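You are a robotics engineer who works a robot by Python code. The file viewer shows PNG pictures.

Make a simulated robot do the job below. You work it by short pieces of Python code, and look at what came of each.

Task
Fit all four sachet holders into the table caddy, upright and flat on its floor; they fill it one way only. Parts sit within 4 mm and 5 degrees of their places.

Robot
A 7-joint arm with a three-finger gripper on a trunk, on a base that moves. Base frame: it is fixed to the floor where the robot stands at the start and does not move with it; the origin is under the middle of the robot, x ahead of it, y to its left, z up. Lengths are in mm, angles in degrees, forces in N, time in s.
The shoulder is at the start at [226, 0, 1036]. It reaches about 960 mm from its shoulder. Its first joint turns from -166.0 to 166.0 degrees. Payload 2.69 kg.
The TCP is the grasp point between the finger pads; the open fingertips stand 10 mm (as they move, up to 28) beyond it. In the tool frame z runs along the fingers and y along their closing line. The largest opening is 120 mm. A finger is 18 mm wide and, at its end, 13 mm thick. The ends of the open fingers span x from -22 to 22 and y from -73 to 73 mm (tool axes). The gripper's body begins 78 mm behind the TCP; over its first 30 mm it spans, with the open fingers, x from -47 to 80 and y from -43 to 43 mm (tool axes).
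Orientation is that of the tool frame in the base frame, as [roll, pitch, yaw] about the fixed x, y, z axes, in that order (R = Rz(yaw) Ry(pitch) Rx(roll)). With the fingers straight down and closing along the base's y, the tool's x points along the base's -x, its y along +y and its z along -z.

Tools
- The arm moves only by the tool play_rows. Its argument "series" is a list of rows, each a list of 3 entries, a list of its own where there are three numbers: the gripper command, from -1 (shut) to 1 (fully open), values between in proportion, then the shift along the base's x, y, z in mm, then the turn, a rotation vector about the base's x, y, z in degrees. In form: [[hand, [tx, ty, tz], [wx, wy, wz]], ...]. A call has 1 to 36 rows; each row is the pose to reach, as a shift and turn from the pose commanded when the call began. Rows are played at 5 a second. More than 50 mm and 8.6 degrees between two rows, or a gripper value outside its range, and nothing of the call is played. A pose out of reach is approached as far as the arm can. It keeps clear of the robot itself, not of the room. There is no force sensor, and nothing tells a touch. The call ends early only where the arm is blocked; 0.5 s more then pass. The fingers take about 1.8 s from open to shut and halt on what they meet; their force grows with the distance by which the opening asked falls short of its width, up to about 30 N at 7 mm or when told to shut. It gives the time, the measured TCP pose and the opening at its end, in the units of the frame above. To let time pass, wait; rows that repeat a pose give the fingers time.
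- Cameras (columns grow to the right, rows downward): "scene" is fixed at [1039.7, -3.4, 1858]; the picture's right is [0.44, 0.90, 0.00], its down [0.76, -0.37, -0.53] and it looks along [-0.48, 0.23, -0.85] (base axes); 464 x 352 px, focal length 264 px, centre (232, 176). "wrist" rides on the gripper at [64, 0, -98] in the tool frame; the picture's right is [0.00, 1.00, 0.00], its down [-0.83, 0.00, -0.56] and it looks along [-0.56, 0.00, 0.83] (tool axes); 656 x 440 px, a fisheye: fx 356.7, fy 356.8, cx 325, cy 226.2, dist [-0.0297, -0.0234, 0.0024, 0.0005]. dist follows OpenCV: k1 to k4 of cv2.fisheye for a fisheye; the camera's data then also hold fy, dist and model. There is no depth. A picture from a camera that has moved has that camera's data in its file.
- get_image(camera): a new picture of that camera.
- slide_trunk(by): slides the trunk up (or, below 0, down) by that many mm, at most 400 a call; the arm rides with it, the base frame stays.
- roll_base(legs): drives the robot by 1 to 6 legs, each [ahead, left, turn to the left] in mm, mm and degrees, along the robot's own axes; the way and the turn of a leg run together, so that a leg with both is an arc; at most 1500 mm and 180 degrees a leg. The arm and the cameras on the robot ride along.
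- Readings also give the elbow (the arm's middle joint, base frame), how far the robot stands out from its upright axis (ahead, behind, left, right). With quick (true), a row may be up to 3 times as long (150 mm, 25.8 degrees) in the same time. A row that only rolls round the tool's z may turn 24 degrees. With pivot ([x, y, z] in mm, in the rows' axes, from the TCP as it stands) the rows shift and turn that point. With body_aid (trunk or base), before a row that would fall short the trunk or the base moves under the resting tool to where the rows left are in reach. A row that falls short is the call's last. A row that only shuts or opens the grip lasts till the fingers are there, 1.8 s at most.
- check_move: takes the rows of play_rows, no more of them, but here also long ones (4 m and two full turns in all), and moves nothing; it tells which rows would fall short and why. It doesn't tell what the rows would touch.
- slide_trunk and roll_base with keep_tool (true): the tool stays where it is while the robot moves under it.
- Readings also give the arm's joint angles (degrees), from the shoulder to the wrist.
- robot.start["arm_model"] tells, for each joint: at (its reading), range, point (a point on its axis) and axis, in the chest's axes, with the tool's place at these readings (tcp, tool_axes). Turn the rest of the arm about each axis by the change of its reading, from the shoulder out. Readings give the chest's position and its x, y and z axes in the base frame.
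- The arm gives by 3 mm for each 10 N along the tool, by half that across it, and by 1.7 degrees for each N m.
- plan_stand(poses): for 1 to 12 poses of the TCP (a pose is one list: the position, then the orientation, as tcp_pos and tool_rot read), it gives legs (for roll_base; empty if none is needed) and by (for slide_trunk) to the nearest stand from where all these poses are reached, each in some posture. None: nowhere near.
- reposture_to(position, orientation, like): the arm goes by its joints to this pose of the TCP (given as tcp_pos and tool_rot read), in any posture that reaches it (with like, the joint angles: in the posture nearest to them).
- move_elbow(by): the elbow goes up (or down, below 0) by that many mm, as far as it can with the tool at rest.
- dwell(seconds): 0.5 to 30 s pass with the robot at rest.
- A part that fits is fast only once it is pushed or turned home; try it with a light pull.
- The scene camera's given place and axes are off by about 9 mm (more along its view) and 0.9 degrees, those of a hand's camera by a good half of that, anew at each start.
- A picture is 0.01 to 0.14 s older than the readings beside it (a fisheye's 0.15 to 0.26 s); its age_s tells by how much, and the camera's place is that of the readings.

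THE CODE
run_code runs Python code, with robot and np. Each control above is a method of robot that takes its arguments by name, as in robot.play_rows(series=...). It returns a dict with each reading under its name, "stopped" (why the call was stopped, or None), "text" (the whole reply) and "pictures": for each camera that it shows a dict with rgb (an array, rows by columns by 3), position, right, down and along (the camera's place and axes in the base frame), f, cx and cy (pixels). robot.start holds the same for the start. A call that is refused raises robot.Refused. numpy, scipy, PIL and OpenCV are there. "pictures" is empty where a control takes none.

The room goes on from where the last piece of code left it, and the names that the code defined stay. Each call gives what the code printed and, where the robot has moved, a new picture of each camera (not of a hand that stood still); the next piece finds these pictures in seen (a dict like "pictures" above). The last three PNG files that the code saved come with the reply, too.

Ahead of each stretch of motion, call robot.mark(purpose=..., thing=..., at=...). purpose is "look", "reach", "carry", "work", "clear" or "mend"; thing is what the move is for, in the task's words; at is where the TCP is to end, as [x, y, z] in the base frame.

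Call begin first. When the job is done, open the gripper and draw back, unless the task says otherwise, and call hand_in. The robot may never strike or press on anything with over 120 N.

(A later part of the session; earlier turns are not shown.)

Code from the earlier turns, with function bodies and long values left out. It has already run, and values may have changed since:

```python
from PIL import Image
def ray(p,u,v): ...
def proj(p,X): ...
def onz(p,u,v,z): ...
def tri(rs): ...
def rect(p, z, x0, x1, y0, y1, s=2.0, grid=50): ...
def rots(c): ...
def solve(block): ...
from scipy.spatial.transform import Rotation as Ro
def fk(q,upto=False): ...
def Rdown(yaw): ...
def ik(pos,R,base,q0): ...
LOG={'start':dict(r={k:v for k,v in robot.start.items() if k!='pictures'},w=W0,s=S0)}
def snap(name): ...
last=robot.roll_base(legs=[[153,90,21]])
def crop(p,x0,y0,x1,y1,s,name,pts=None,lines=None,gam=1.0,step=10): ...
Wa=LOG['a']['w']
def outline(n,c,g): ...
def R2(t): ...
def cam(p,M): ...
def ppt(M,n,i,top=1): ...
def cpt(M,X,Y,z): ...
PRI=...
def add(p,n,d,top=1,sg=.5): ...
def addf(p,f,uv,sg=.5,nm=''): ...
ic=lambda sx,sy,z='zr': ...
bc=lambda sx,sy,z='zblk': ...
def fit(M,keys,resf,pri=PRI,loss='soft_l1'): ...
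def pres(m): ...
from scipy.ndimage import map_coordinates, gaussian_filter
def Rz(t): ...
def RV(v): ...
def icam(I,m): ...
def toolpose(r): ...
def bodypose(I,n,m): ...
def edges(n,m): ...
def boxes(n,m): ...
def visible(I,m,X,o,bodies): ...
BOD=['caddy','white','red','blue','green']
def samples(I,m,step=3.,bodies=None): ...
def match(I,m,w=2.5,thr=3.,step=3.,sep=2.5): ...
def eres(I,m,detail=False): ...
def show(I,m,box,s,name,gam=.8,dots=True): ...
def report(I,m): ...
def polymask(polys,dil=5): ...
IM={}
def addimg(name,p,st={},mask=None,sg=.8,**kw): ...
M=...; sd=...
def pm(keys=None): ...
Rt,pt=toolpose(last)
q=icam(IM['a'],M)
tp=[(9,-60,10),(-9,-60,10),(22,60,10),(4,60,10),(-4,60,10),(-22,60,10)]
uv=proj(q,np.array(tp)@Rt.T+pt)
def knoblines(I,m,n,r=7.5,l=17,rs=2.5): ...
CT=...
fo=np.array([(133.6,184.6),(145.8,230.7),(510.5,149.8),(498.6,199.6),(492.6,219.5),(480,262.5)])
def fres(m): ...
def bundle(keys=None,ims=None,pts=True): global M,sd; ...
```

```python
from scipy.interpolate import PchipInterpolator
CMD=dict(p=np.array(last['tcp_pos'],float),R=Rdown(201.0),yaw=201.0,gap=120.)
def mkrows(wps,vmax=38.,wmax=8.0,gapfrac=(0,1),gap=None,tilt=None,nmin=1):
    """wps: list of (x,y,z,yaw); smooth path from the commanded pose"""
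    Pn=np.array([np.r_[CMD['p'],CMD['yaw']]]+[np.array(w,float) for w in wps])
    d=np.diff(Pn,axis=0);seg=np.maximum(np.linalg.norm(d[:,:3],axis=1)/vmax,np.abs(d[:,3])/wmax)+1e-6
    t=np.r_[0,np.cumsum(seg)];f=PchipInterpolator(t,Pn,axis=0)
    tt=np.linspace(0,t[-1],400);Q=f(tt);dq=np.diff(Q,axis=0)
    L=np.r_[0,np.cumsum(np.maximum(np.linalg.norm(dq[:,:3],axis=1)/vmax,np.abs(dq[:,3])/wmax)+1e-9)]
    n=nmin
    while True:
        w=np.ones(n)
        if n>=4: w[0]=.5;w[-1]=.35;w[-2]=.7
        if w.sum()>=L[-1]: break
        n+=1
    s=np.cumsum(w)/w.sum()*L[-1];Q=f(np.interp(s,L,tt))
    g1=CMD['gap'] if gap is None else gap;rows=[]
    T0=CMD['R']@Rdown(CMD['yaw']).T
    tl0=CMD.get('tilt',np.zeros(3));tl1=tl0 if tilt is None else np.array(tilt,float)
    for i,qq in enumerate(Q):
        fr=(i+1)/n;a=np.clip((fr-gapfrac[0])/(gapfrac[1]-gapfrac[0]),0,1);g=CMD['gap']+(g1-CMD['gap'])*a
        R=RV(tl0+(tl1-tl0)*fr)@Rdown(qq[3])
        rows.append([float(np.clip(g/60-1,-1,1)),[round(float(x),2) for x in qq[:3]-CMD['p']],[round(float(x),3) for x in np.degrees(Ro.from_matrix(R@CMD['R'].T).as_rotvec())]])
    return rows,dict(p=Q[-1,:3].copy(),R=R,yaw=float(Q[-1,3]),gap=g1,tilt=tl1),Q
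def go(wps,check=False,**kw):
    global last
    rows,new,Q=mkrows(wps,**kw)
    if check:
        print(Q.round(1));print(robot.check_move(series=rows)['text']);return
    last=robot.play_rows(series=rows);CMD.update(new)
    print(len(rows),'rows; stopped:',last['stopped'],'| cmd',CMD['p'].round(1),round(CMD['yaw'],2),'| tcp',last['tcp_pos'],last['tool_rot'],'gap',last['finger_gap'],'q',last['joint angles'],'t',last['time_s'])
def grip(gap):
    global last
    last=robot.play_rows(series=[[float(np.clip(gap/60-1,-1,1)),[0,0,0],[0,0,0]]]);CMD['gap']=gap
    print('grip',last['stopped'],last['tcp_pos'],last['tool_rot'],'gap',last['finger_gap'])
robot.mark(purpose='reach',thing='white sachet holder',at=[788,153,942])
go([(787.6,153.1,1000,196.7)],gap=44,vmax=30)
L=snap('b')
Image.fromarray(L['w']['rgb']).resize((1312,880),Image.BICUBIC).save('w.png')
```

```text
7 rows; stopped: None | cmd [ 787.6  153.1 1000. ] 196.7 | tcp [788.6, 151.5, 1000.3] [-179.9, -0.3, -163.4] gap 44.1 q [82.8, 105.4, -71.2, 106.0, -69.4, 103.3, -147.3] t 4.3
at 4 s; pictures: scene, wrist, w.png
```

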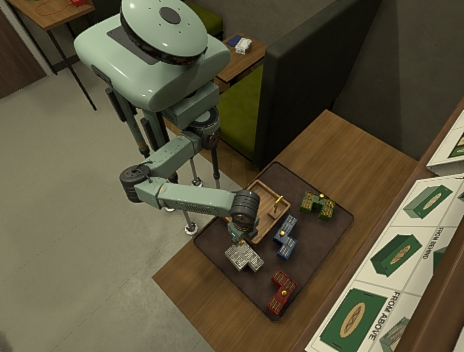

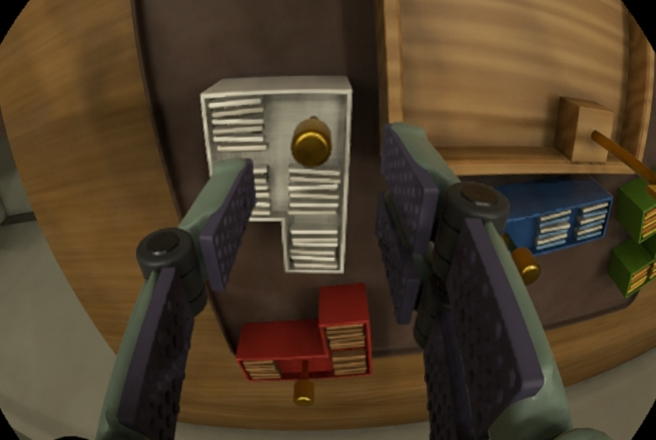

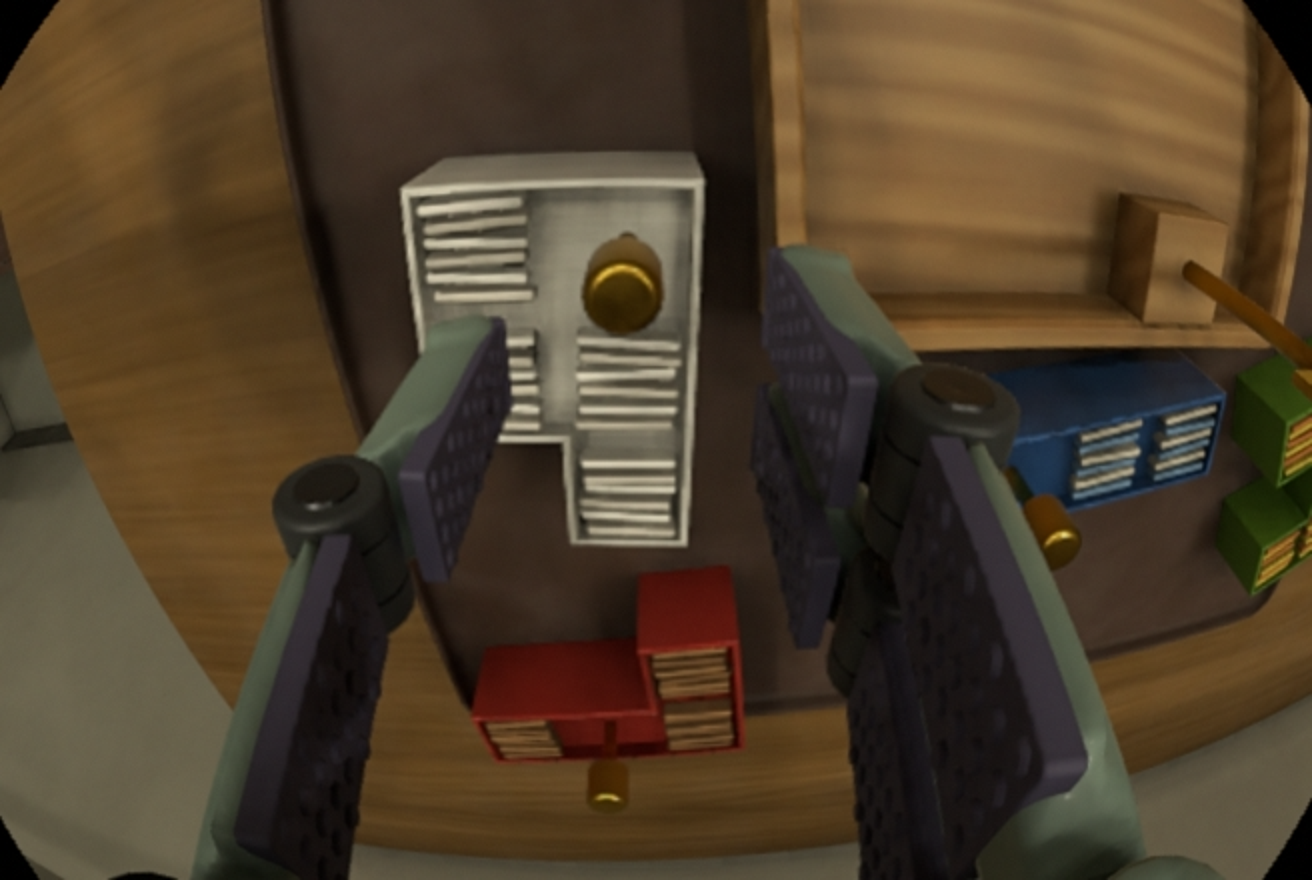

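```python
Wb=LOG['b']['w']
Rt,pt=toolpose(last);print('cam in tool',Rt.T@(Wb['position']-pt),(Rt.T@np.stack([Wb['right'],Wb['down'],Wb['along']],1)).T.round(4))
M44=polymask([[(252,159),(256,203),(222,292),(207,290),(205,310),(190,330),(175,440),(95,440),(110,380),(145,285),(137,245),(180,228),(210,175),(218,160)],[(386,124),(422,128),(460,183),(495,186),(510,203),(506,238),(560,390),(572,440),(430,440),(425,350),(412,340),(415,312),(398,325),(375,232),(378,195),(382,190)]],4)
I=addimg('b',Wb,mask=M44)
def track(I,keys=None,ws=(6,3,1.5),extra=()):
    global M
    keys=[I['name']+'_%s%d'%(a,i) for a in 'tr' for i in range(3)] if keys is None else keys
    for w in ws:
        match(I,M,w);M,_,_=fit(M,list(keys)+list(extra),lambda m:eres(I,m),pri=PRI)
show(I,M,(180,0,656,410),2.7,'c1.png',dots=False)
```

```text
cam in tool [ 65.4900899    1.35297637 -98.76096182] [[ 0.004   0.9999 -0.0014]
 [-0.8292  0.0026 -0.559 ]
 [-0.559   0.0034  0.8293]]
at 4 s; pictures: c1.png
```

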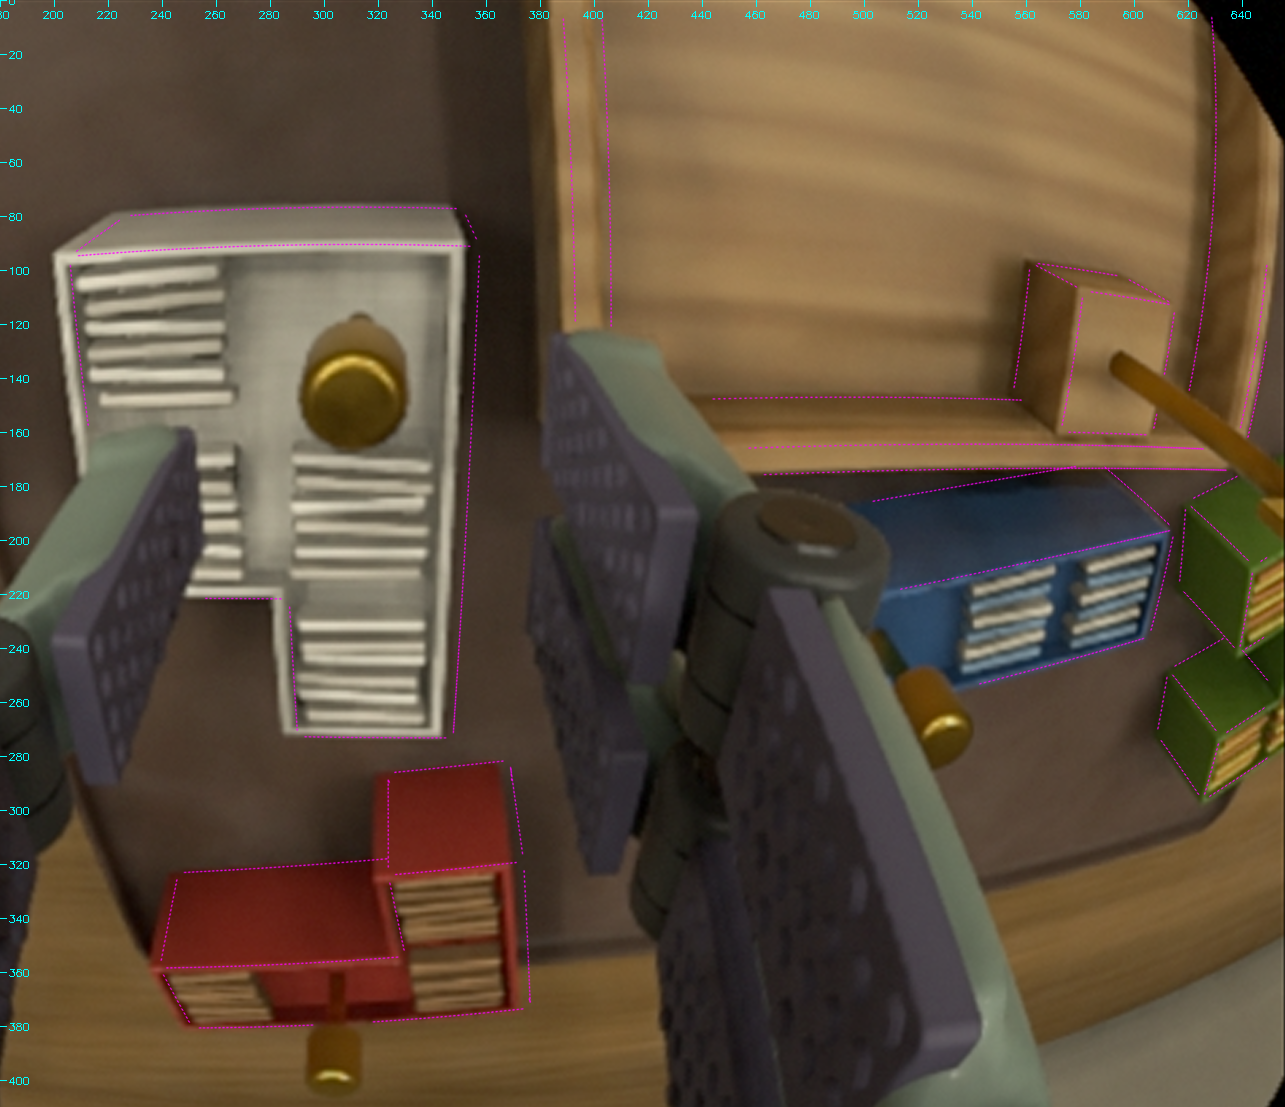

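```python
for k in ('a','b'):
    for i in range(3): PRI[k+'_t%d'%i]=(0,.8);PRI[k+'_r%d'%i]=(0,.15)
for i in range(3): M['b_t%d'%i]=2.8*Wb['right'][i]
track(I,ws=(3,2))
print([round(M['b_%s%d'%(a,i)],2) for a in 'tr' for i in range(3)])
for w in (2.5,1.5):
    match(IM['b'],M,w);match(IM['a'],M,1.5);bundle()
pm();pm([k for k in M if '_' in k]);report(IM['a'],M);report(IM['b'],M)
show(I,M,(180,0,656,410),2.7,'c1.png')
crop(Wb,270,100,350,180,12,'c2.png',lines=knoblines(IM['b'],M,'white',r=8,l=18),gam=.7)
```

```text
[np.float64(-0.2), np.float64(2.84), np.float64(-0.76), np.float64(0.07), np.float64(-0.07), np.float64(0.17)]
c 40.33 +- 0.18 | g 0.89 +- 0.07 | zb 864.05 +- 1.25 | H 42.27 +- 0.27 | hk 34.04 +- 1.9 | cx 683.28 +- 0.55 | cy 272.51 +- 0.71 | ct 21.87 +- 0.15 | m 0.68 +- 0.18 | zr 901.24 +- 1.11 | zf 874.59 +- 1.23 | zblk 900.39 +- 1.12 | gb 0.83 +- 0.08 | whitex 787.93 +- 0.76 | whitey 153.09 +- 0.56 | whitet 16.64 +- 0.15 | redx 996.28 +- 1.6 | redy 205.74 +- 0.95 | redt 24.76 +- 0.19 | bluex 821.05 +- 0.98 | bluey 302.58 +- 0.91 | bluet 29.74 +- 0.2 | greenx 754.93 +- 1.13 | greeny 521.55 +- 1.76 | greent -48.98 +- 0.25 | wt0 2.0 +- 0.32 | wr0 -0.07 +- 0.08 | wt1 -1.36 +- 0.19 | wr1 0.43 +- 0.12 | wt2 16.58 +- 0.23 | wr2 -0.22 +- 0.09 | st0 0.35 +- 4.06 | sr0 -0.34 +- 0.24 | st1 1.74 +- 4.35 | sr1 -0.25 +- 0.22 | st2 3.16 +- 4.39 | sr2 -0.87 +- 0.21 | bev 1.16 +- 0.15 | wt 8.38 +- 0.15 | gbot -0.17 +- 0.11 | 
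a_t0 -0.3 +- 0.49 | a_r0 0.12 +- 0.1 | a_t1 -0.54 +- 0.59 | a_r1 -0.02 +- 0.07 | a_t2 0.4 +- 0.56 | a_r2 0.01 +- 0.08 | w0_t0 -0.13 +- 1.21 | w0_r0 0.08 +- 0.15 | w0_t1 0.15 +- 1.25 | w0_r1 0.02 +- 0.11 | w0_t2 -0.3 +- 1.28 | w0_r2 -0.02 +- 0.12 | b_t0 0.02 +- 0.6 | b_r0 0.11 +- 0.1 | b_t1 2.65 +- 0.69 | b_r1 0.02 +- 0.08 | b_t2 -0.32 +- 0.56 | b_r2 0.13 +- 0.09 | 
a caddy ri0:0.5(41) ri1:0.3(52) ri2:0.2(18) ri3:-0.4(73) ro0:0.1(57) ro1:-0.8(42) ro2:-0.0(19) ro3:0.1(78) fl0:-1.0(19) fl1:-0.1(40) fl2:0.5(11) bt0:0.1(9) bt1:-0.7(6) bt2:0.3(9) bt3:-0.3(10) bb0:0.1(6) bb3:0.7(9) bv0:-0.2(3) bv3:-0.3(3)
a white t0:-0.1(26) t1:-0.2(20) t2:-0.6(10) t3:-0.5(7) t4:-0.5(9) t5:0.2(25) b0:0.1(23) b5:-0.3(25) v0:0.2(3) v1:0.1(6) v5:0.2(2)
a red t0:-0.2(3) t1:0.5(2) t2:1.2(3) t3:-0.3(11) t4:0.9(4) t5:0.3(16) b0:0.2(8) b1:0.1(8) b3:0.0(14) v0:-0.2(3) v1:0.1(2) v2:-0.1(6) v4:-0.0(6)
a blue t0:0.2(23) t2:-0.4(3) t3:-0.4(3) t4:0.6(13) t5:-0.7(3) t6:0.5(13) b2:0.1(9) v3:0.1(6)
a green v7:-0.4(5)
b caddy ri0:-0.7(29) ri1:0.1(57) ri2:0.2(24) ro0:0.3(35) ro1:-0.2(55) ro2:-0.6(15) fl1:0.4(32) fl2:0.2(38) bt0:-0.0(16) bt1:-0.7(9) bt2:0.2(10) bt3:-0.3(8) bb0:0.5(13) bb3:-0.0(7) bv0:-0.5(3) bv3:0.2(3)
b white t0:0.1(47) t1:-0.0(22) t2:0.0(7) t3:-0.4(15) t4:0.0(17) t5:-0.1(58) b0:-0.0(40) v0:0.5(2) v1:-0.0(6)
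b red t0:-0.1(12) t1:0.2(14) t2:-0.4(8) t3:-0.0(28) t4:1.4(4) t5:0.2(14) b1:0.2(13) b3:0.1(23) v1:0.4(7) v2:-0.6(10) v4:0.1(9)
b blue t0:0.4(34) t6:1.0(20) t7:0.5(11) b0:0.3(10) v0:0.6(9)
b green t1:0.5(2) t2:0.8(8) t3:0.0(2) t5:0.5(5) t6:0.8(5) t7:1.3(4) b1:-0.2(5) b2:-0.4(8) b5:-0.4(4) b6:-0.4(6) v2:-0.1(9) v3:-0.1(8) v5:0.0(3) v6:-0.1(8) v7:0.2(7)
at 4 s; pictures: c1.png, c2.png
```

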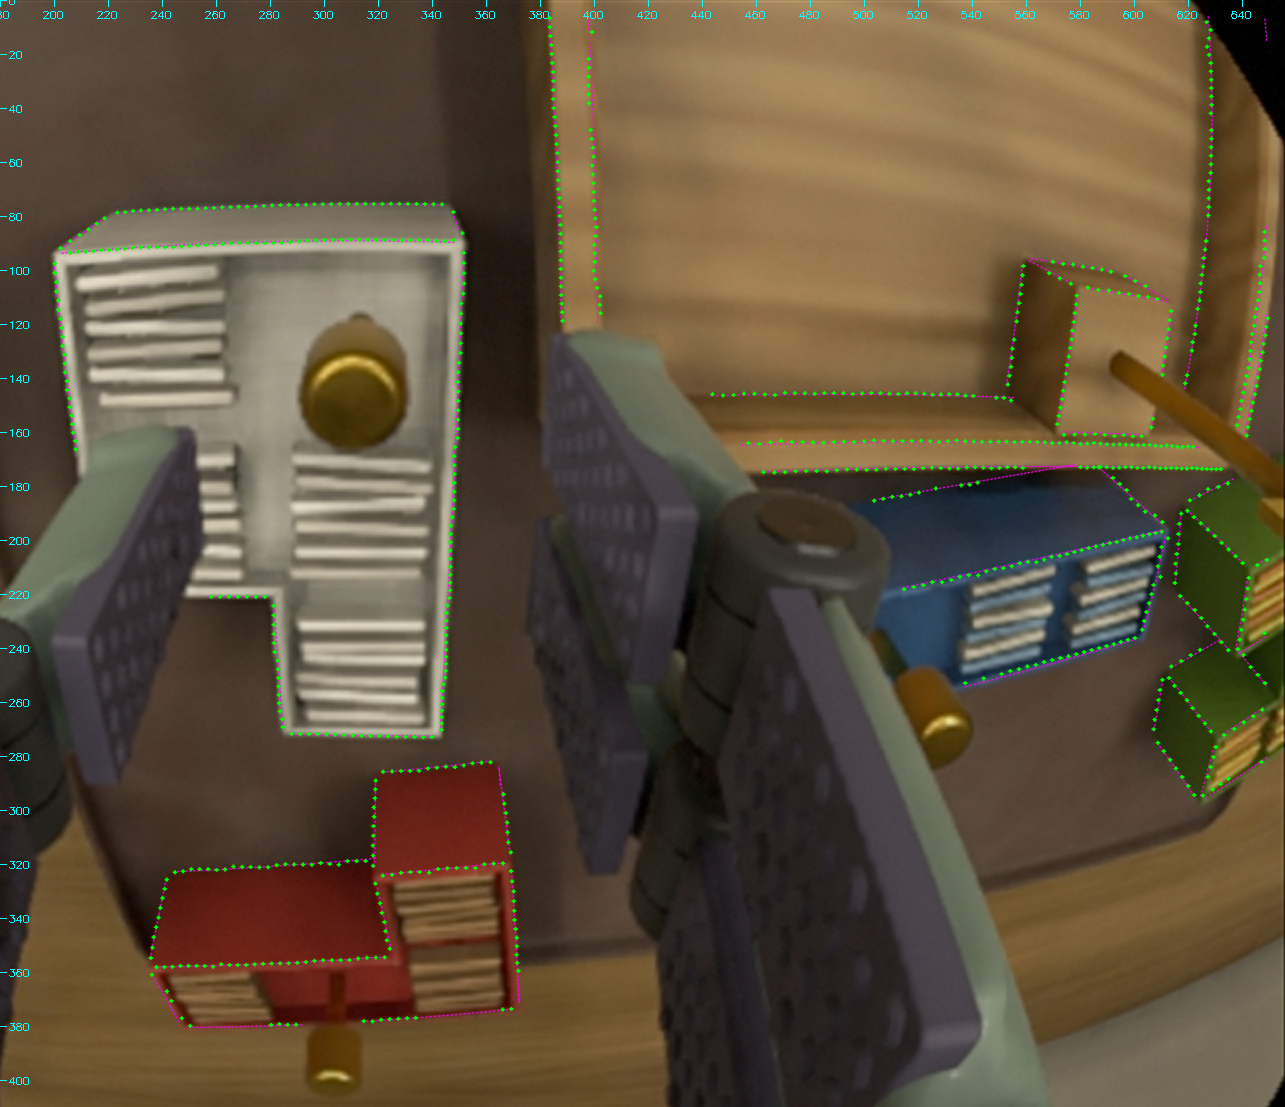

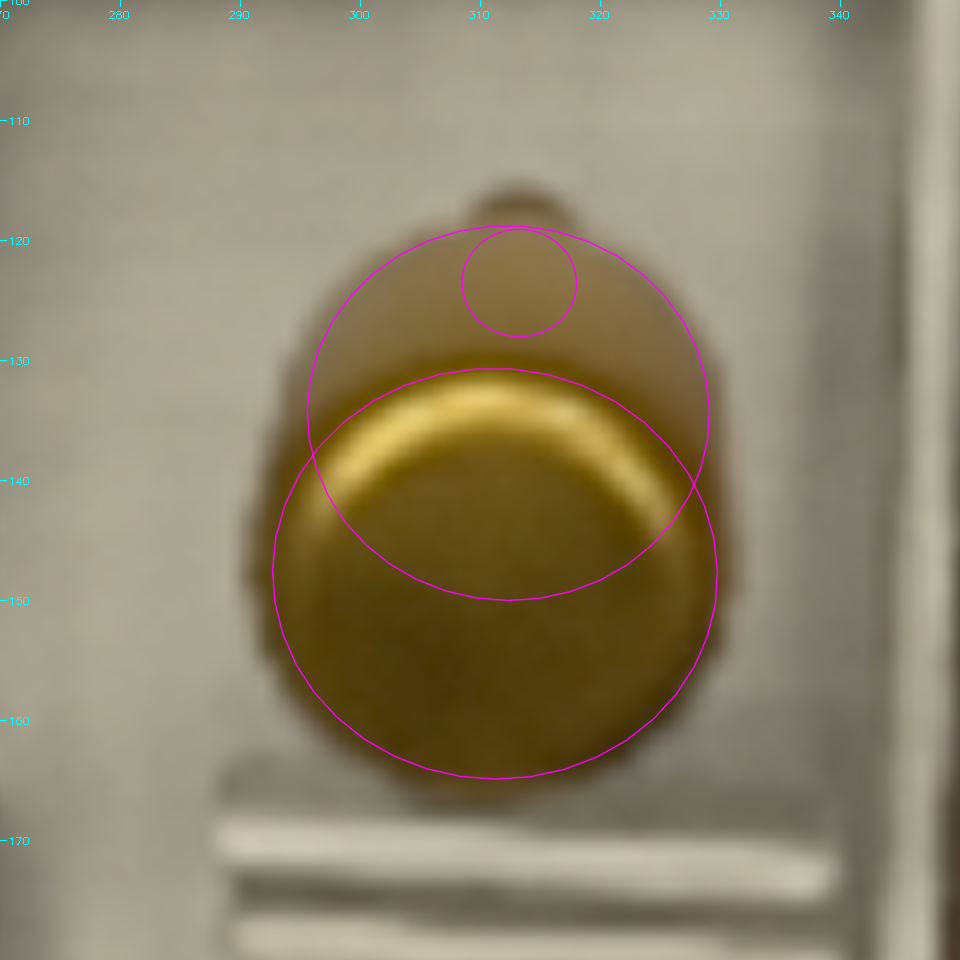

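```python
def toolfromcam(I,m):
    q=icam(I,m);c=cam(CT,m)
    Bq=np.stack([q['right'],q['down'],q['along']],1);Bc=np.stack([c['right'],c['down'],c['along']],1)
    R=Bq@Bc.T;return R,q['position']-R@c['position']
for k in 'ab':
    R,t=toolfromcam(IM[k],M);print(k,t.round(1),Ro.from_matrix(R).as_euler('xyz',degrees=True).round(2))
R,t=toolfromcam(IM['b'],M)
K=np.array([M['whitex'],M['whitey'],M['zb']+M['H']+M['hk']]);print('knob top in tool',R.T@(K-t))
c=cam(CT,M)
for uv,y in [((252,159),-22),((256,203),-22),((385,124),22),((381,168),22),((378,193),22),((375,232),22),((207,237),-22),((222,290),-22)]:
    o,d=ray(c,*uv);print(uv,(o+d*(y-o[1])/d[1]).round(1))
crop(Wb,190,110,450,330,4.5,'c1.png',gam=.6)
```

```text
a [ 656.6  169.6 1090.8] [ 1.7998e+02  6.0000e-02 -1.5862e+02]
b [ 786.9  155.8 1001. ] [ 1.7991e+02 -1.0000e-01 -1.6304e+02]
knob top in tool [-0.27589909 -2.96043283 60.59072815]
(252, 159) [  9.1 -22.   27.1]
(256, 203) [ -8.  -22.   26.6]
(385, 124) [22.  22.  26.2]
(381, 168) [ 5.8 22.  27.1]
(378, 193) [-4.8 22.  28.7]
(375, 232) [-20.7  22.   26.9]
(207, 237) [ 14.2 -22.  -25.5]
(222, 290) [ -2.5 -22.  -24. ]
at 4 s; pictures: c1.png
```

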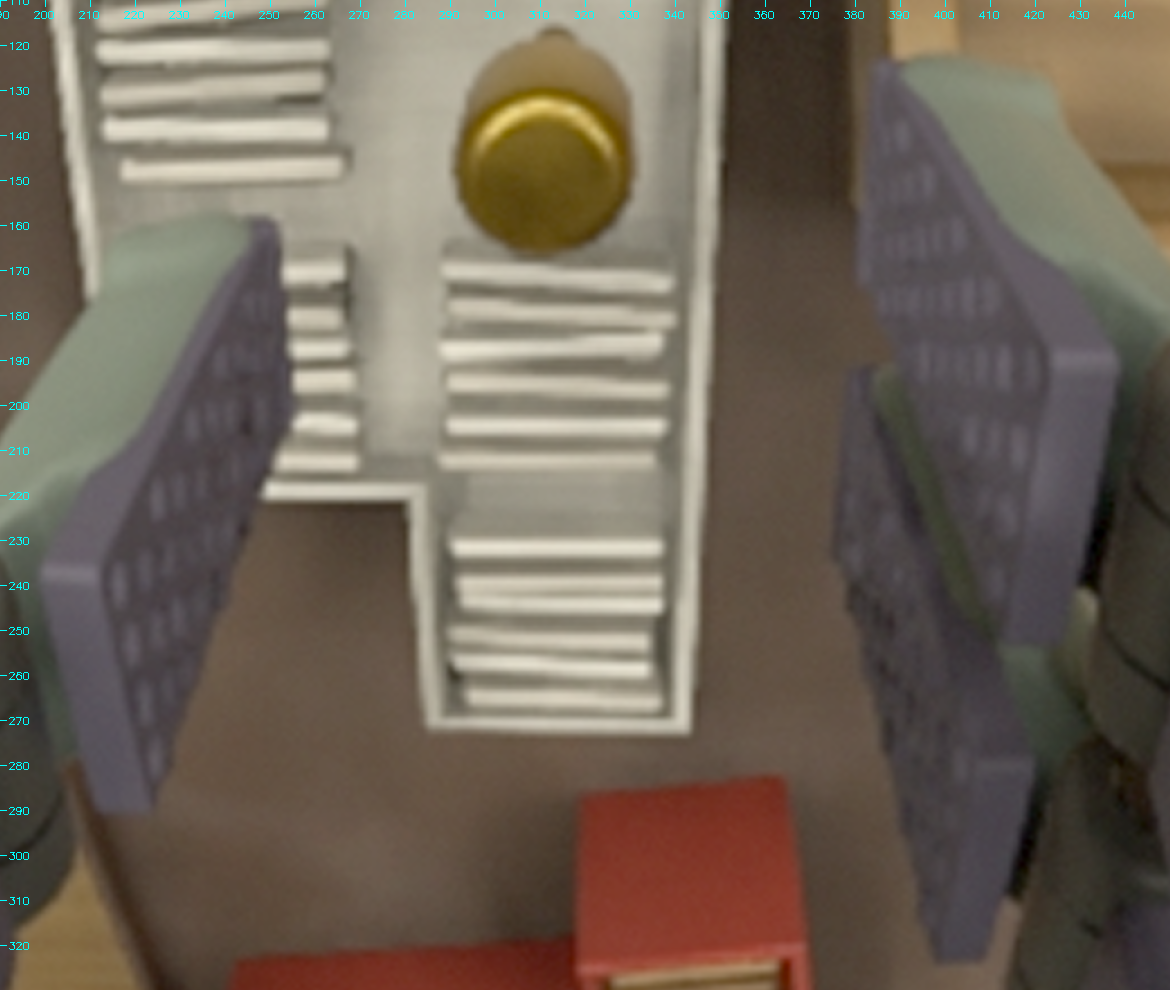

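```python
d=K-t;d[2]=-60.
go([np.r_[CMD['p']+d*[1,1,.45],196.7],np.r_[CMD['p']+d,196.7]],vmax=22,gap=36)
L=snap('c');Wc=L['w']
Ic=addimg('c',Wc,mask=polymask([[(265,159),(268,203),(238,292),(222,290),(215,310),(200,330),(185,440),(95,440),(120,380),(155,285),(150,245),(190,228),(220,175),(230,160)],[(372,124),(412,128),(450,183),(485,186),(500,203),(496,238),(555,390),(572,440),(420,440),(410,350),(398,340),(400,312),(382,325),(362,232),(365,195),(369,190)]],4))
def loosen(k,t=1.2,r=.2):
    for i in range(3): PRI[k+'_t%d'%i]=(0,t);PRI[k+'_r%d'%i]=(0,r)
for k in 'abc': loosen(k)
track(Ic,ws=(7,4,2,1.5))
R,t=toolfromcam(Ic,M);print(t.round(1),Ro.from_matrix(R).as_euler('xyz',degrees=True).round(2),'knob top in tool',R.T@(K-t))
show(Ic,M,(130,0,656,410),2.4,'c1.png')
```

```text
3 rows; stopped: None | cmd [788.6 150.4 940. ] 196.7 | tcp [789.3, 149.4, 941.6] [-179.9, -0.3, -163.4] gap 35.9 q [83.8, 101.5, -76.7, 110.1, -74.4, 98.5, -146.7] t 5.4
[788.6 149.2 940.2] [ 179.53    1.67 -161.96] knob top in tool [-0.5574897   3.9032009  -0.09771669]
at 5 s; pictures: scene, wrist, c1.png
```

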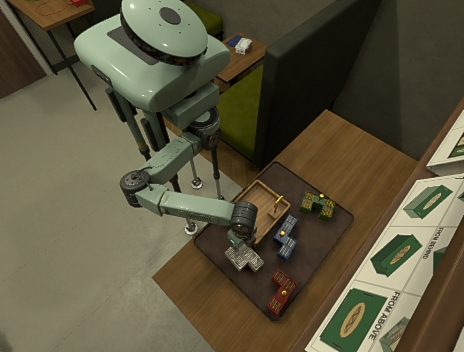

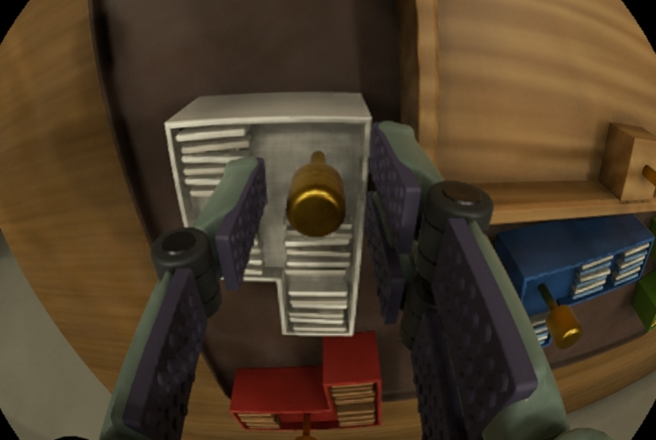

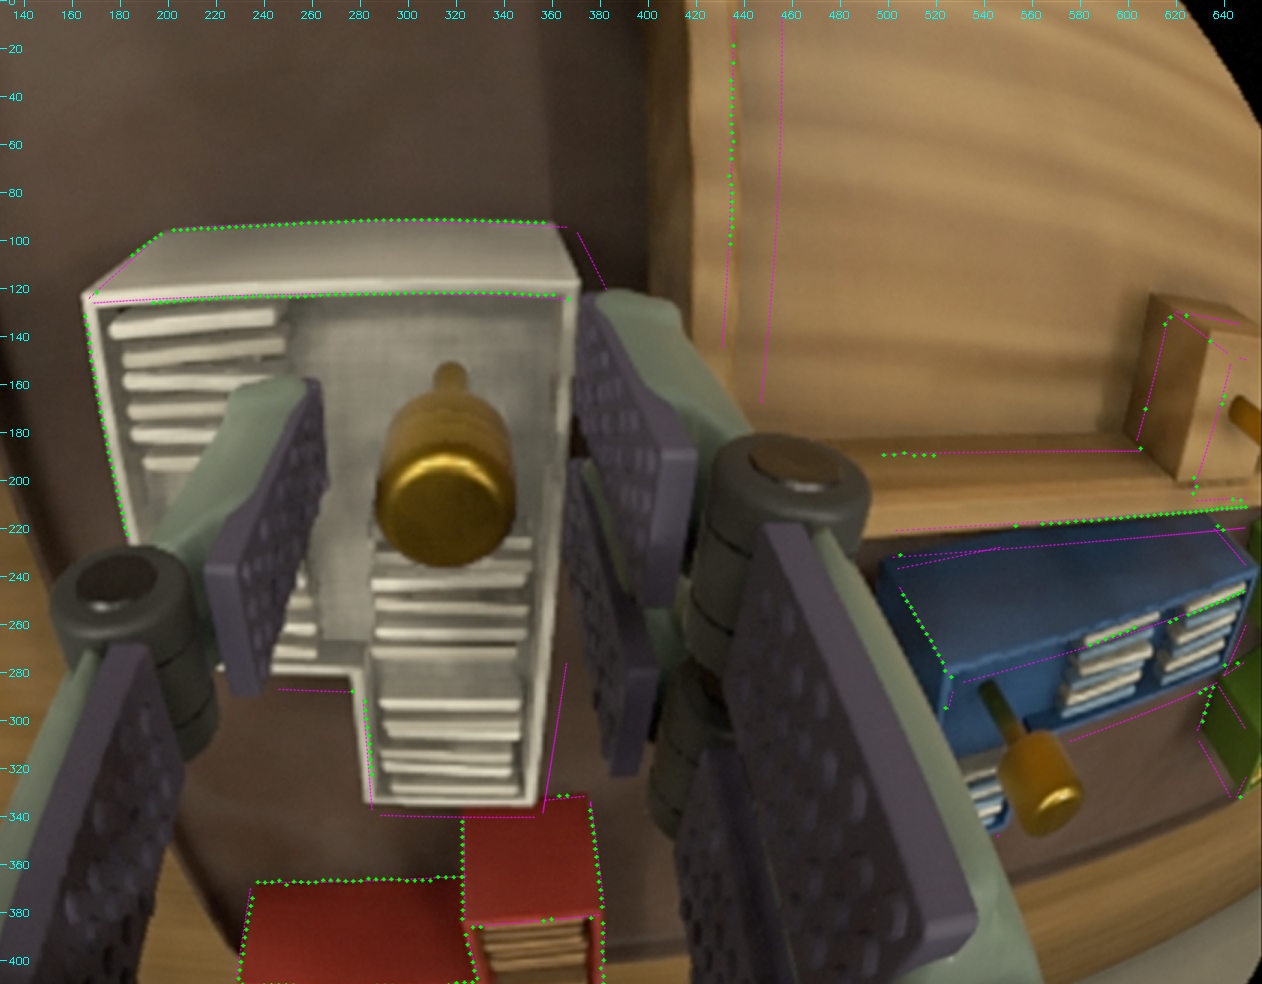

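```python
def settool(I,R,t):
    k=I['name'];q=cam(I['p'],M);c=cam(CT,M)
    Bq=np.stack([q['right'],q['down'],q['along']],1);Bc=np.stack([c['right'],c['down'],c['along']],1)
    rv=np.degrees(Ro.from_matrix(R@Bc@Bq.T).as_rotvec());dt=t+R@c['position']-q['position']
    for i in range(3): M[k+'_t%d'%i]=dt[i];M[k+'_r%d'%i]=rv[i]
def gradimg(I,sg=1.0):
    f=gaussian_filter(I['p']['rgb'].astype(float),(sg,sg,0));gy,gx=np.gradient(f,axis=(0,1));return gx,gy
def coarse(I,bodies=None,rng=4.,keys=None,stepmm=.5):
    """shift camera (or body) in x,y,z for the best edge response"""
    gx,gy=gradimg(I,1.2);S=samples(I,M,4.,bodies=bodies);q=icam(I,M);X=[];N=[]
    for n,d in S.items():
        R,t=bodypose(I,n,M);E=edges(n,M);A=np.array([e[0] for e in E])[d['ei']];B=np.array([e[1] for e in E])[d['ei']]
        X.append((A+(B-A)*d['s'])@R.T+t);N.append(np.stack([-d['tg'][:,1],d['tg'][:,0]],1))
    X=np.concatenate(X);N=np.concatenate(N);best=(-1,None)
    for dz in np.arange(-3,3.1,1):
        for dx in np.arange(-rng,rng+.01,stepmm):
            for dy in np.arange(-rng,rng+.01,stepmm):
                uv=np.clip(proj(q,X+[dx,dy,dz]).round().astype(int),0,[655,439])
                g=np.linalg.norm(gx[uv[:,1],uv[:,0]]*N[:,:1]+gy[uv[:,1],uv[:,0]]*N[:,1:],axis=1)
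                sc=np.sqrt(g).mean()
                if sc>best[0]: best=(sc,np.array([dx,dy,dz]))
    if keys is None:
        for i in range(3): M[I['name']+'_t%d'%i]-=best[1][i]
    else:
        for i in range(3): M[keys[i]]+=best[1][i]
    return best
settool(Ic,Rdown(196.9),CMD['p']+[-.7,2.7,1.])
print(coarse(Ic));track(Ic,ws=(2.5,2,1.5))
R,t=toolfromcam(Ic,M);print(t.round(1),Ro.from_matrix(R).as_euler('xyz',degrees=True).round(2),'knob top in tool',R.T@(K-t))
report(Ic,M)
show(Ic,M,(130,0,656,410),2.4,'c1.png')
crop(Wc,270,140,360,250,9,'c2.png',lines=knoblines(Ic,M,'white',r=8.7,l=18),gam=.7)
```

```text
(np.float64(3.444808665834116), array([-2. , -0.5, -3. ]))
[788.9 153.2 946.8] [ 1.7999e+02 -1.1000e-01 -1.6297e+02] knob top in tool [0.90711797 0.21435428 6.45185842]
c caddy ri0:0.4(34) ri1:0.7(45) ro0:-0.0(34) ro1:-0.3(43) fl1:0.4(29) bt0:-0.5(18) bt1:-0.9(7) bt3:-0.3(3) bb0:0.2(15) bb3:0.0(7) bv0:-0.9(6) bv3:0.1(2)
c white t0:-0.1(65) t1:0.0(30) t2:0.2(8) t3:-0.5(15) t4:-0.2(18) t5:-0.1(34) b0:0.3(51) v0:0.1(6) v1:0.1(12)
c red t0:-0.1(11) t1:0.4(10) t2:-0.6(6) t3:-0.0(29) t4:1.1(4) t5:-0.2(31) b1:-0.2(6) b3:-0.6(27) v1:0.1(12) v2:0.0(14) v4:0.1(12)
c blue t0:0.7(36) t1:0.8(2) t4:0.5(1) t6:0.7(13) t7:0.2(2) b0:0.0(9) v0:-0.7(7) v1:0.5(9)
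c green t6:1.1(1) b5:-0.5(3) b6:-0.4(6) v6:-0.2(5) v7:0.2(8)
at 5 s; pictures: c1.png, c2.png
```

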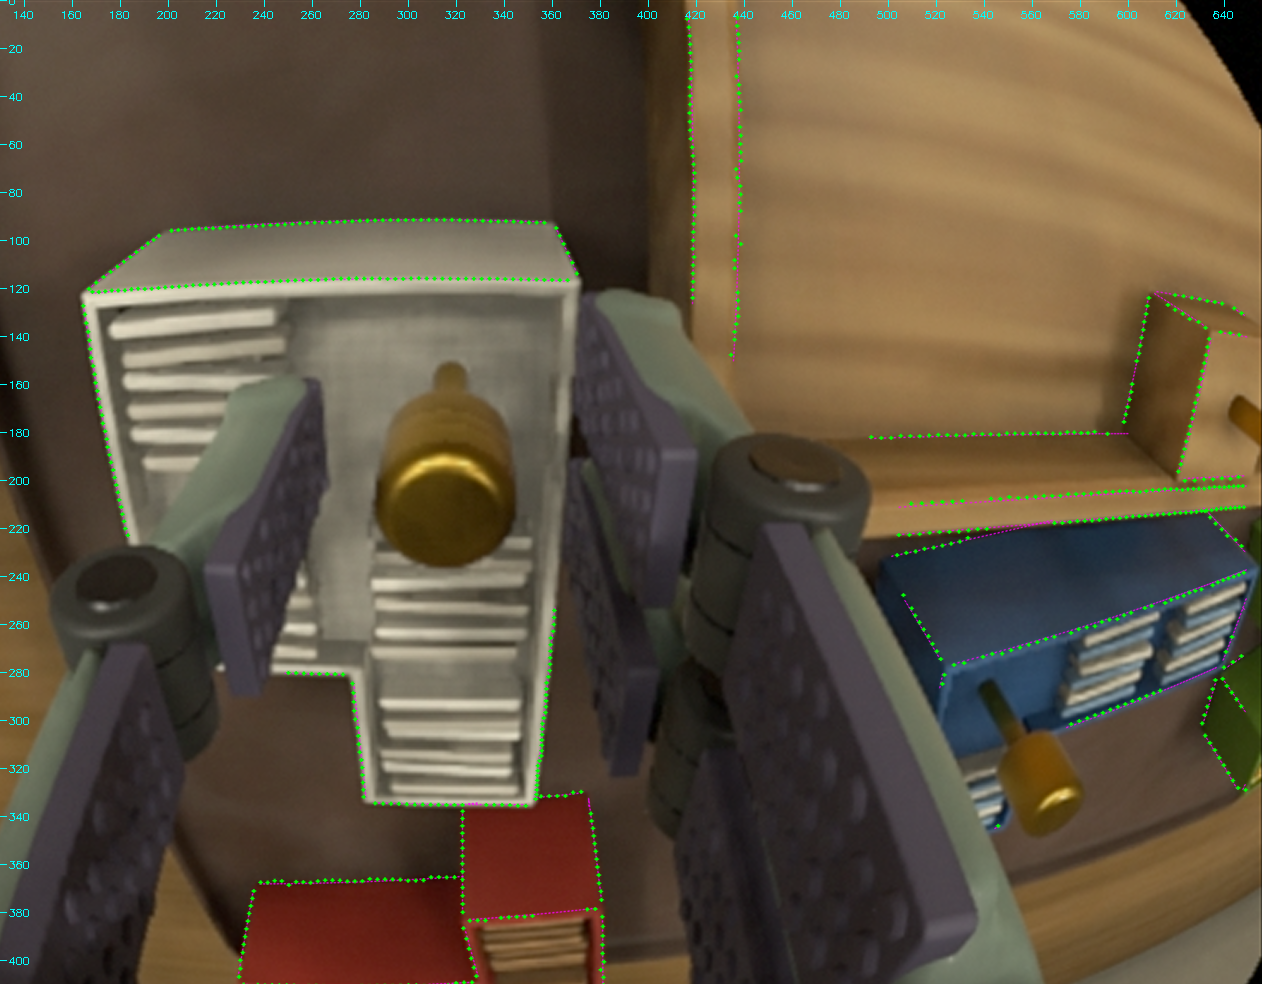

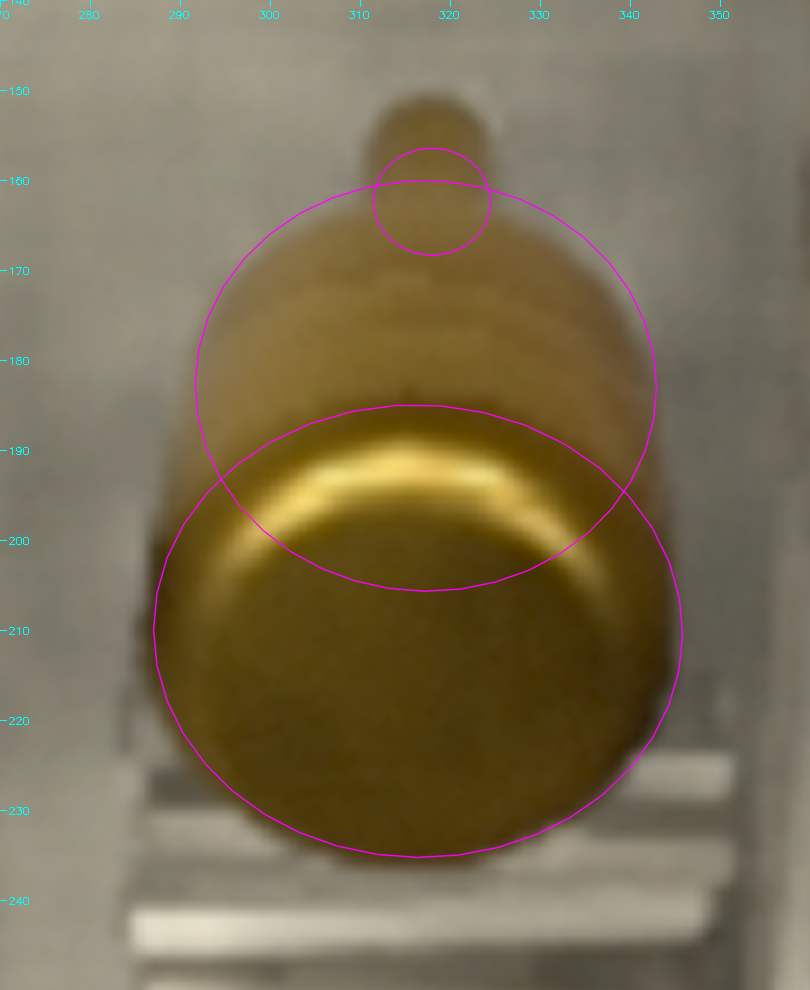

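```python
L2=snap('c2');W2=L2['w']
print(W2['position'],Wc['position'],seen['wrist']['position'],W2['age_s'],Wc['age_s'])
print(np.abs(W2['rgb'].astype(int)-Wc['rgb']).mean(),np.abs(W2['rgb'].astype(int)-seen['wrist']['rgb']).mean())
I2=addimg('c2',W2,mask=Ic['mask']);loosen('c2');settool(I2,*toolfromcam(Ic,M));print(coarse(I2,rng=2));track(I2,ws=(2.5,2,1.5))
R,t=toolfromcam(I2,M);print(t.round(1),Ro.from_matrix(R).as_euler('xyz',degrees=True).round(2),'knob top in tool',R.T@(K-t))
report(I2,M)
```

```text
[ 728.2  132.8 1038.7] [ 728.2  132.8 1038.7] [ 728.2  132.8 1038.7] 0.26 0.26
2.0243844696969697 1.5916805247597932
(np.float64(4.056244050384947), array([0., 0., 0.]))
[788.9 153.1 946.8] [ 1.7999e+02 -1.0000e-01 -1.6297e+02] knob top in tool [0.899613   0.21515909 6.45424005]
c2 caddy ri0:0.5(34) ri1:0.6(47) ro0:0.0(34) ro1:-0.3(43) fl1:0.4(28) bt0:-0.5(18) bt1:-0.8(7) bt3:-0.3(3) bb0:0.2(16) bb3:0.1(7) bv0:-0.8(6) bv3:0.1(2)
c2 white t0:-0.1(65) t1:0.0(30) t2:0.2(8) t3:-0.5(15) t4:-0.2(19) t5:-0.0(34) b0:0.3(51) v0:0.0(7) v1:0.1(12)
c2 red t0:-0.2(10) t1:0.4(11) t2:-0.6(6) t3:0.0(30) t4:1.1(4) t5:-0.1(37) b1:-0.2(6) b3:-0.6(27) v1:0.1(12) v2:-0.0(14) v4:0.1(12)
c2 blue t0:0.7(36) t1:0.8(2) t4:0.5(1) t6:0.7(13) t7:0.2(3) b0:0.0(9) v0:-0.8(7) v1:0.5(9)
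c2 green t6:1.1(1) b5:-0.6(3) b6:-0.5(6) v6:-0.1(6) v7:0.2(8)
at 5 s; pictures: none, as the robot has not moved
```

```python
grip(0);print(last['time_s'])
L=snap('d');Wd=L['w']
MSHUT=polymask([[(290,157),(292,203),(278,290),(255,290),(245,310),(225,330),(200,440),(105,440),(130,380),(180,285),(182,240),(220,225),(250,175),(258,158)],[(342,122),(382,126),(420,183),(450,182),(468,203),(466,238),(535,390),(560,440),(400,440),(380,350),(365,340),(365,312),(342,325),(336,232),(338,195),(340,190)]],4)
Id=addimg('d',Wd,mask=MSHUT,bodies=['caddy','red','blue']);loosen('d');settool(Id,*toolfromcam(Ic,M));M['d_t2']-=3;print(coarse(Id,rng=3));track(Id,ws=(2.5,2,1.5))
R,t=toolfromcam(Id,M);print(t.round(1),Ro.from_matrix(R).as_euler('xyz',degrees=True).round(2),'knob top in tool',R.T@(K-t))
report(Id,M);Id['bodies']=BOD
show(Id,M,(130,0,656,410),2.4,'c1.png')
```

```text
grip None [789.2, 149.5, 941.7] [-180.0, -0.2, -163.5] gap 16.9
6.3
(np.float64(3.301234932020272), array([0.5, 0.5, 3. ]))
[788.6 153.  940.9] [-179.95   -0.21 -163.01] knob top in tool [0.58675135 0.28194732 0.53153041]
d caddy ri0:0.4(35) ri1:0.5(50) ro0:-0.1(48) ro1:-0.5(48) fl1:0.3(35) bt0:-0.7(19) bt1:-0.8(6) bt3:-0.1(2) bb0:-0.0(16) bb3:0.2(7) bv0:-1.0(7)
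d red t0:0.0(10) t1:0.6(12) t2:-0.5(6) t3:0.2(32) t4:1.2(5) t5:-0.4(5) b1:-0.1(2) b3:-0.7(27) v1:0.0(2) v2:-0.2(14) v4:0.2(12)
d blue t0:0.6(37) t1:0.8(12) t4:0.6(8) t6:0.8(14) t7:0.5(2) b0:-0.2(6) b1:0.1(3) v0:-0.7(5) v1:0.1(15) v2:0.0(12)
at 6 s; pictures: scene, wrist, c1.png
```

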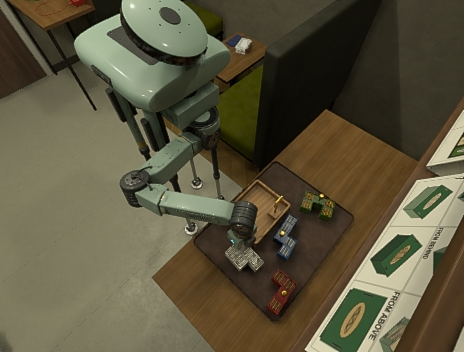

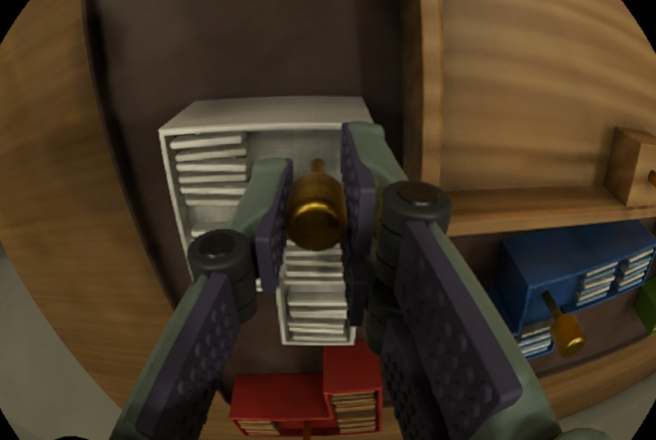

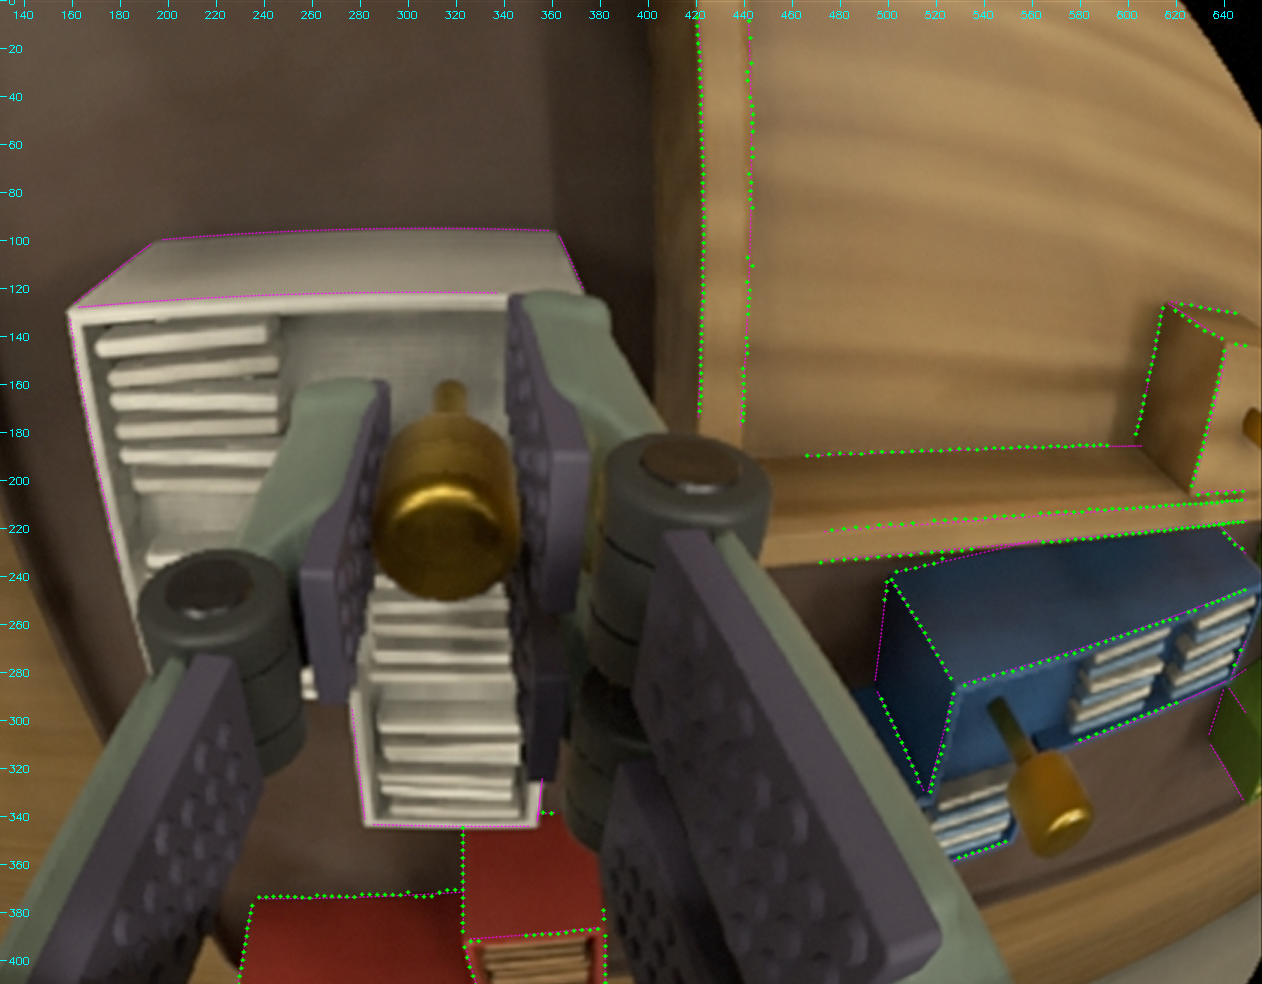

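```python
del IM['c2']
for k in list(M):
    if k.startswith('c2_'): del M[k]
loosen('c',6,.3);loosen('b',2.5,.2);loosen('d',1.,.2)
def c2w(X,Y,z=0): return cpt(M,X,Y,z)
def w2c(p): return R2(-M['ct'])@(np.array(p[:2])-[M['cx'],M['cy']])
qa=icam(IM['a'],M);n=np.r_[R2(M['ct'])@[1,0],0];p0=c2w(1.5*M['c'],M['c'],0)
for uv in [(456,272),(470.5,310),(505,307),(487,271)]:
    o,d=ray(qa,*uv);X=o+d*((p0-o)@n)/(d@n);print('card',w2c(X).round(1),X[2].round(1))
off=CMD['p'][:2]-[M['whitex'],M['whitey']];print(off,w2c([M['whitex'],M['whitey']]))
def wp(X,Y,z,yaw): return np.r_[c2w(X,Y)[:2]+off,z,yaw]
c=M['c'];yt=196.7+M['ct']-M['whitet']
path=[np.r_[CMD['p'][:2],985,196.7],wp(20,-115,996,198),wp(-58,-10,996,201),wp(-60,62,994,yt),wp(-45,2*c,990,yt),wp(-.5*c,2*c,985,yt)]
go(path,check=True,vmax=30)
```

```text
card [60.5 21.7] 973.1
card [60.5 21. ] 1014.8
card [60.5 50.4] 1015.0
card [60.5 49.9] 973.6
[ 0.6674508  -2.67837241] [  52.6254894 -149.8122835]
[[788.6 150.4 954.  196.7]
 [788.6 150.4 981.9 196.7]
 [768.1 159.6 993.6 197.3]
 [743.1 171.7 996.  198.1]
 [718.  184.  996.  198.8]
 [692.8 196.3 996.  199.4]
 [668.4 209.9 996.  200. ]
 [645.8 226.3 996.  200.7]
 [627.7 247.5 995.9 201.2]
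 [613.9 271.7 995.4 201.6]
 [605.6 298.3 994.4 201.9]
 [610.3 325.1 990.8 201.9]
 [625.7 335.6 986.7 201.9]
 [635.2 337.2 985.  201.9]]
every row is in reach
at 6 s; pictures: scene, wrist
```

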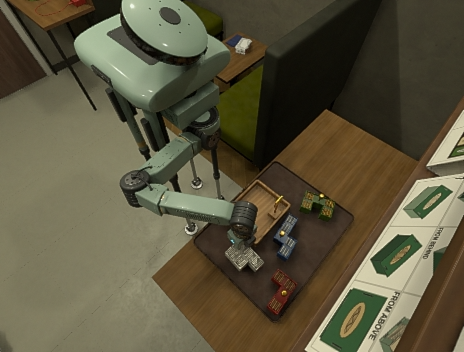

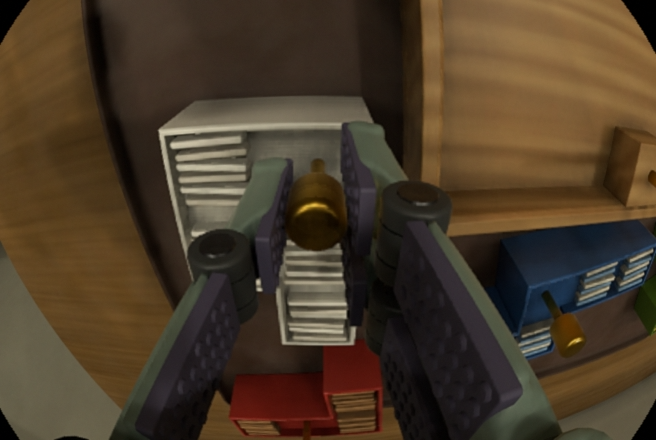

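```python
path=[np.r_[CMD['p'][:2],987,196.7],wp(20,-115,998,198),wp(-58,-10,998,201),wp(-60,62,996,yt),wp(-45,2*c,993,yt),wp(-.5*c,2*c,989,yt)]
robot.mark(purpose='carry',thing='white sachet holder',at=[635,337,951])
go(path,vmax=30)
def settle(name):
    global last
    last=robot.dwell(seconds=.5);L=snap(name);L['cmd']={k:np.copy(v) for k,v in CMD.items()}
    print('settled',last['tcp_pos'],last['tool_rot'],last['finger_gap'],last['time_s']);return L
L=settle('e');We=L['w']
Image.fromarray(We['rgb']).resize((1312,880),Image.BICUBIC).save('w.png')
```

```text
14 rows; stopped: None | cmd [635.2 337.2 989. ] 201.94 | tcp [636.5, 335.5, 990.3] [-179.8, -0.2, -158.0] gap 16.4 q [66.8, 109.7, -64.8, 128.6, -58.9, 96.0, -112.9] t 9.5
settled [636.1, 335.5, 990.4] [-179.8, -0.1, -158.0] 16.4 10.0
at 10 s; pictures: scene, wrist, w.png
```

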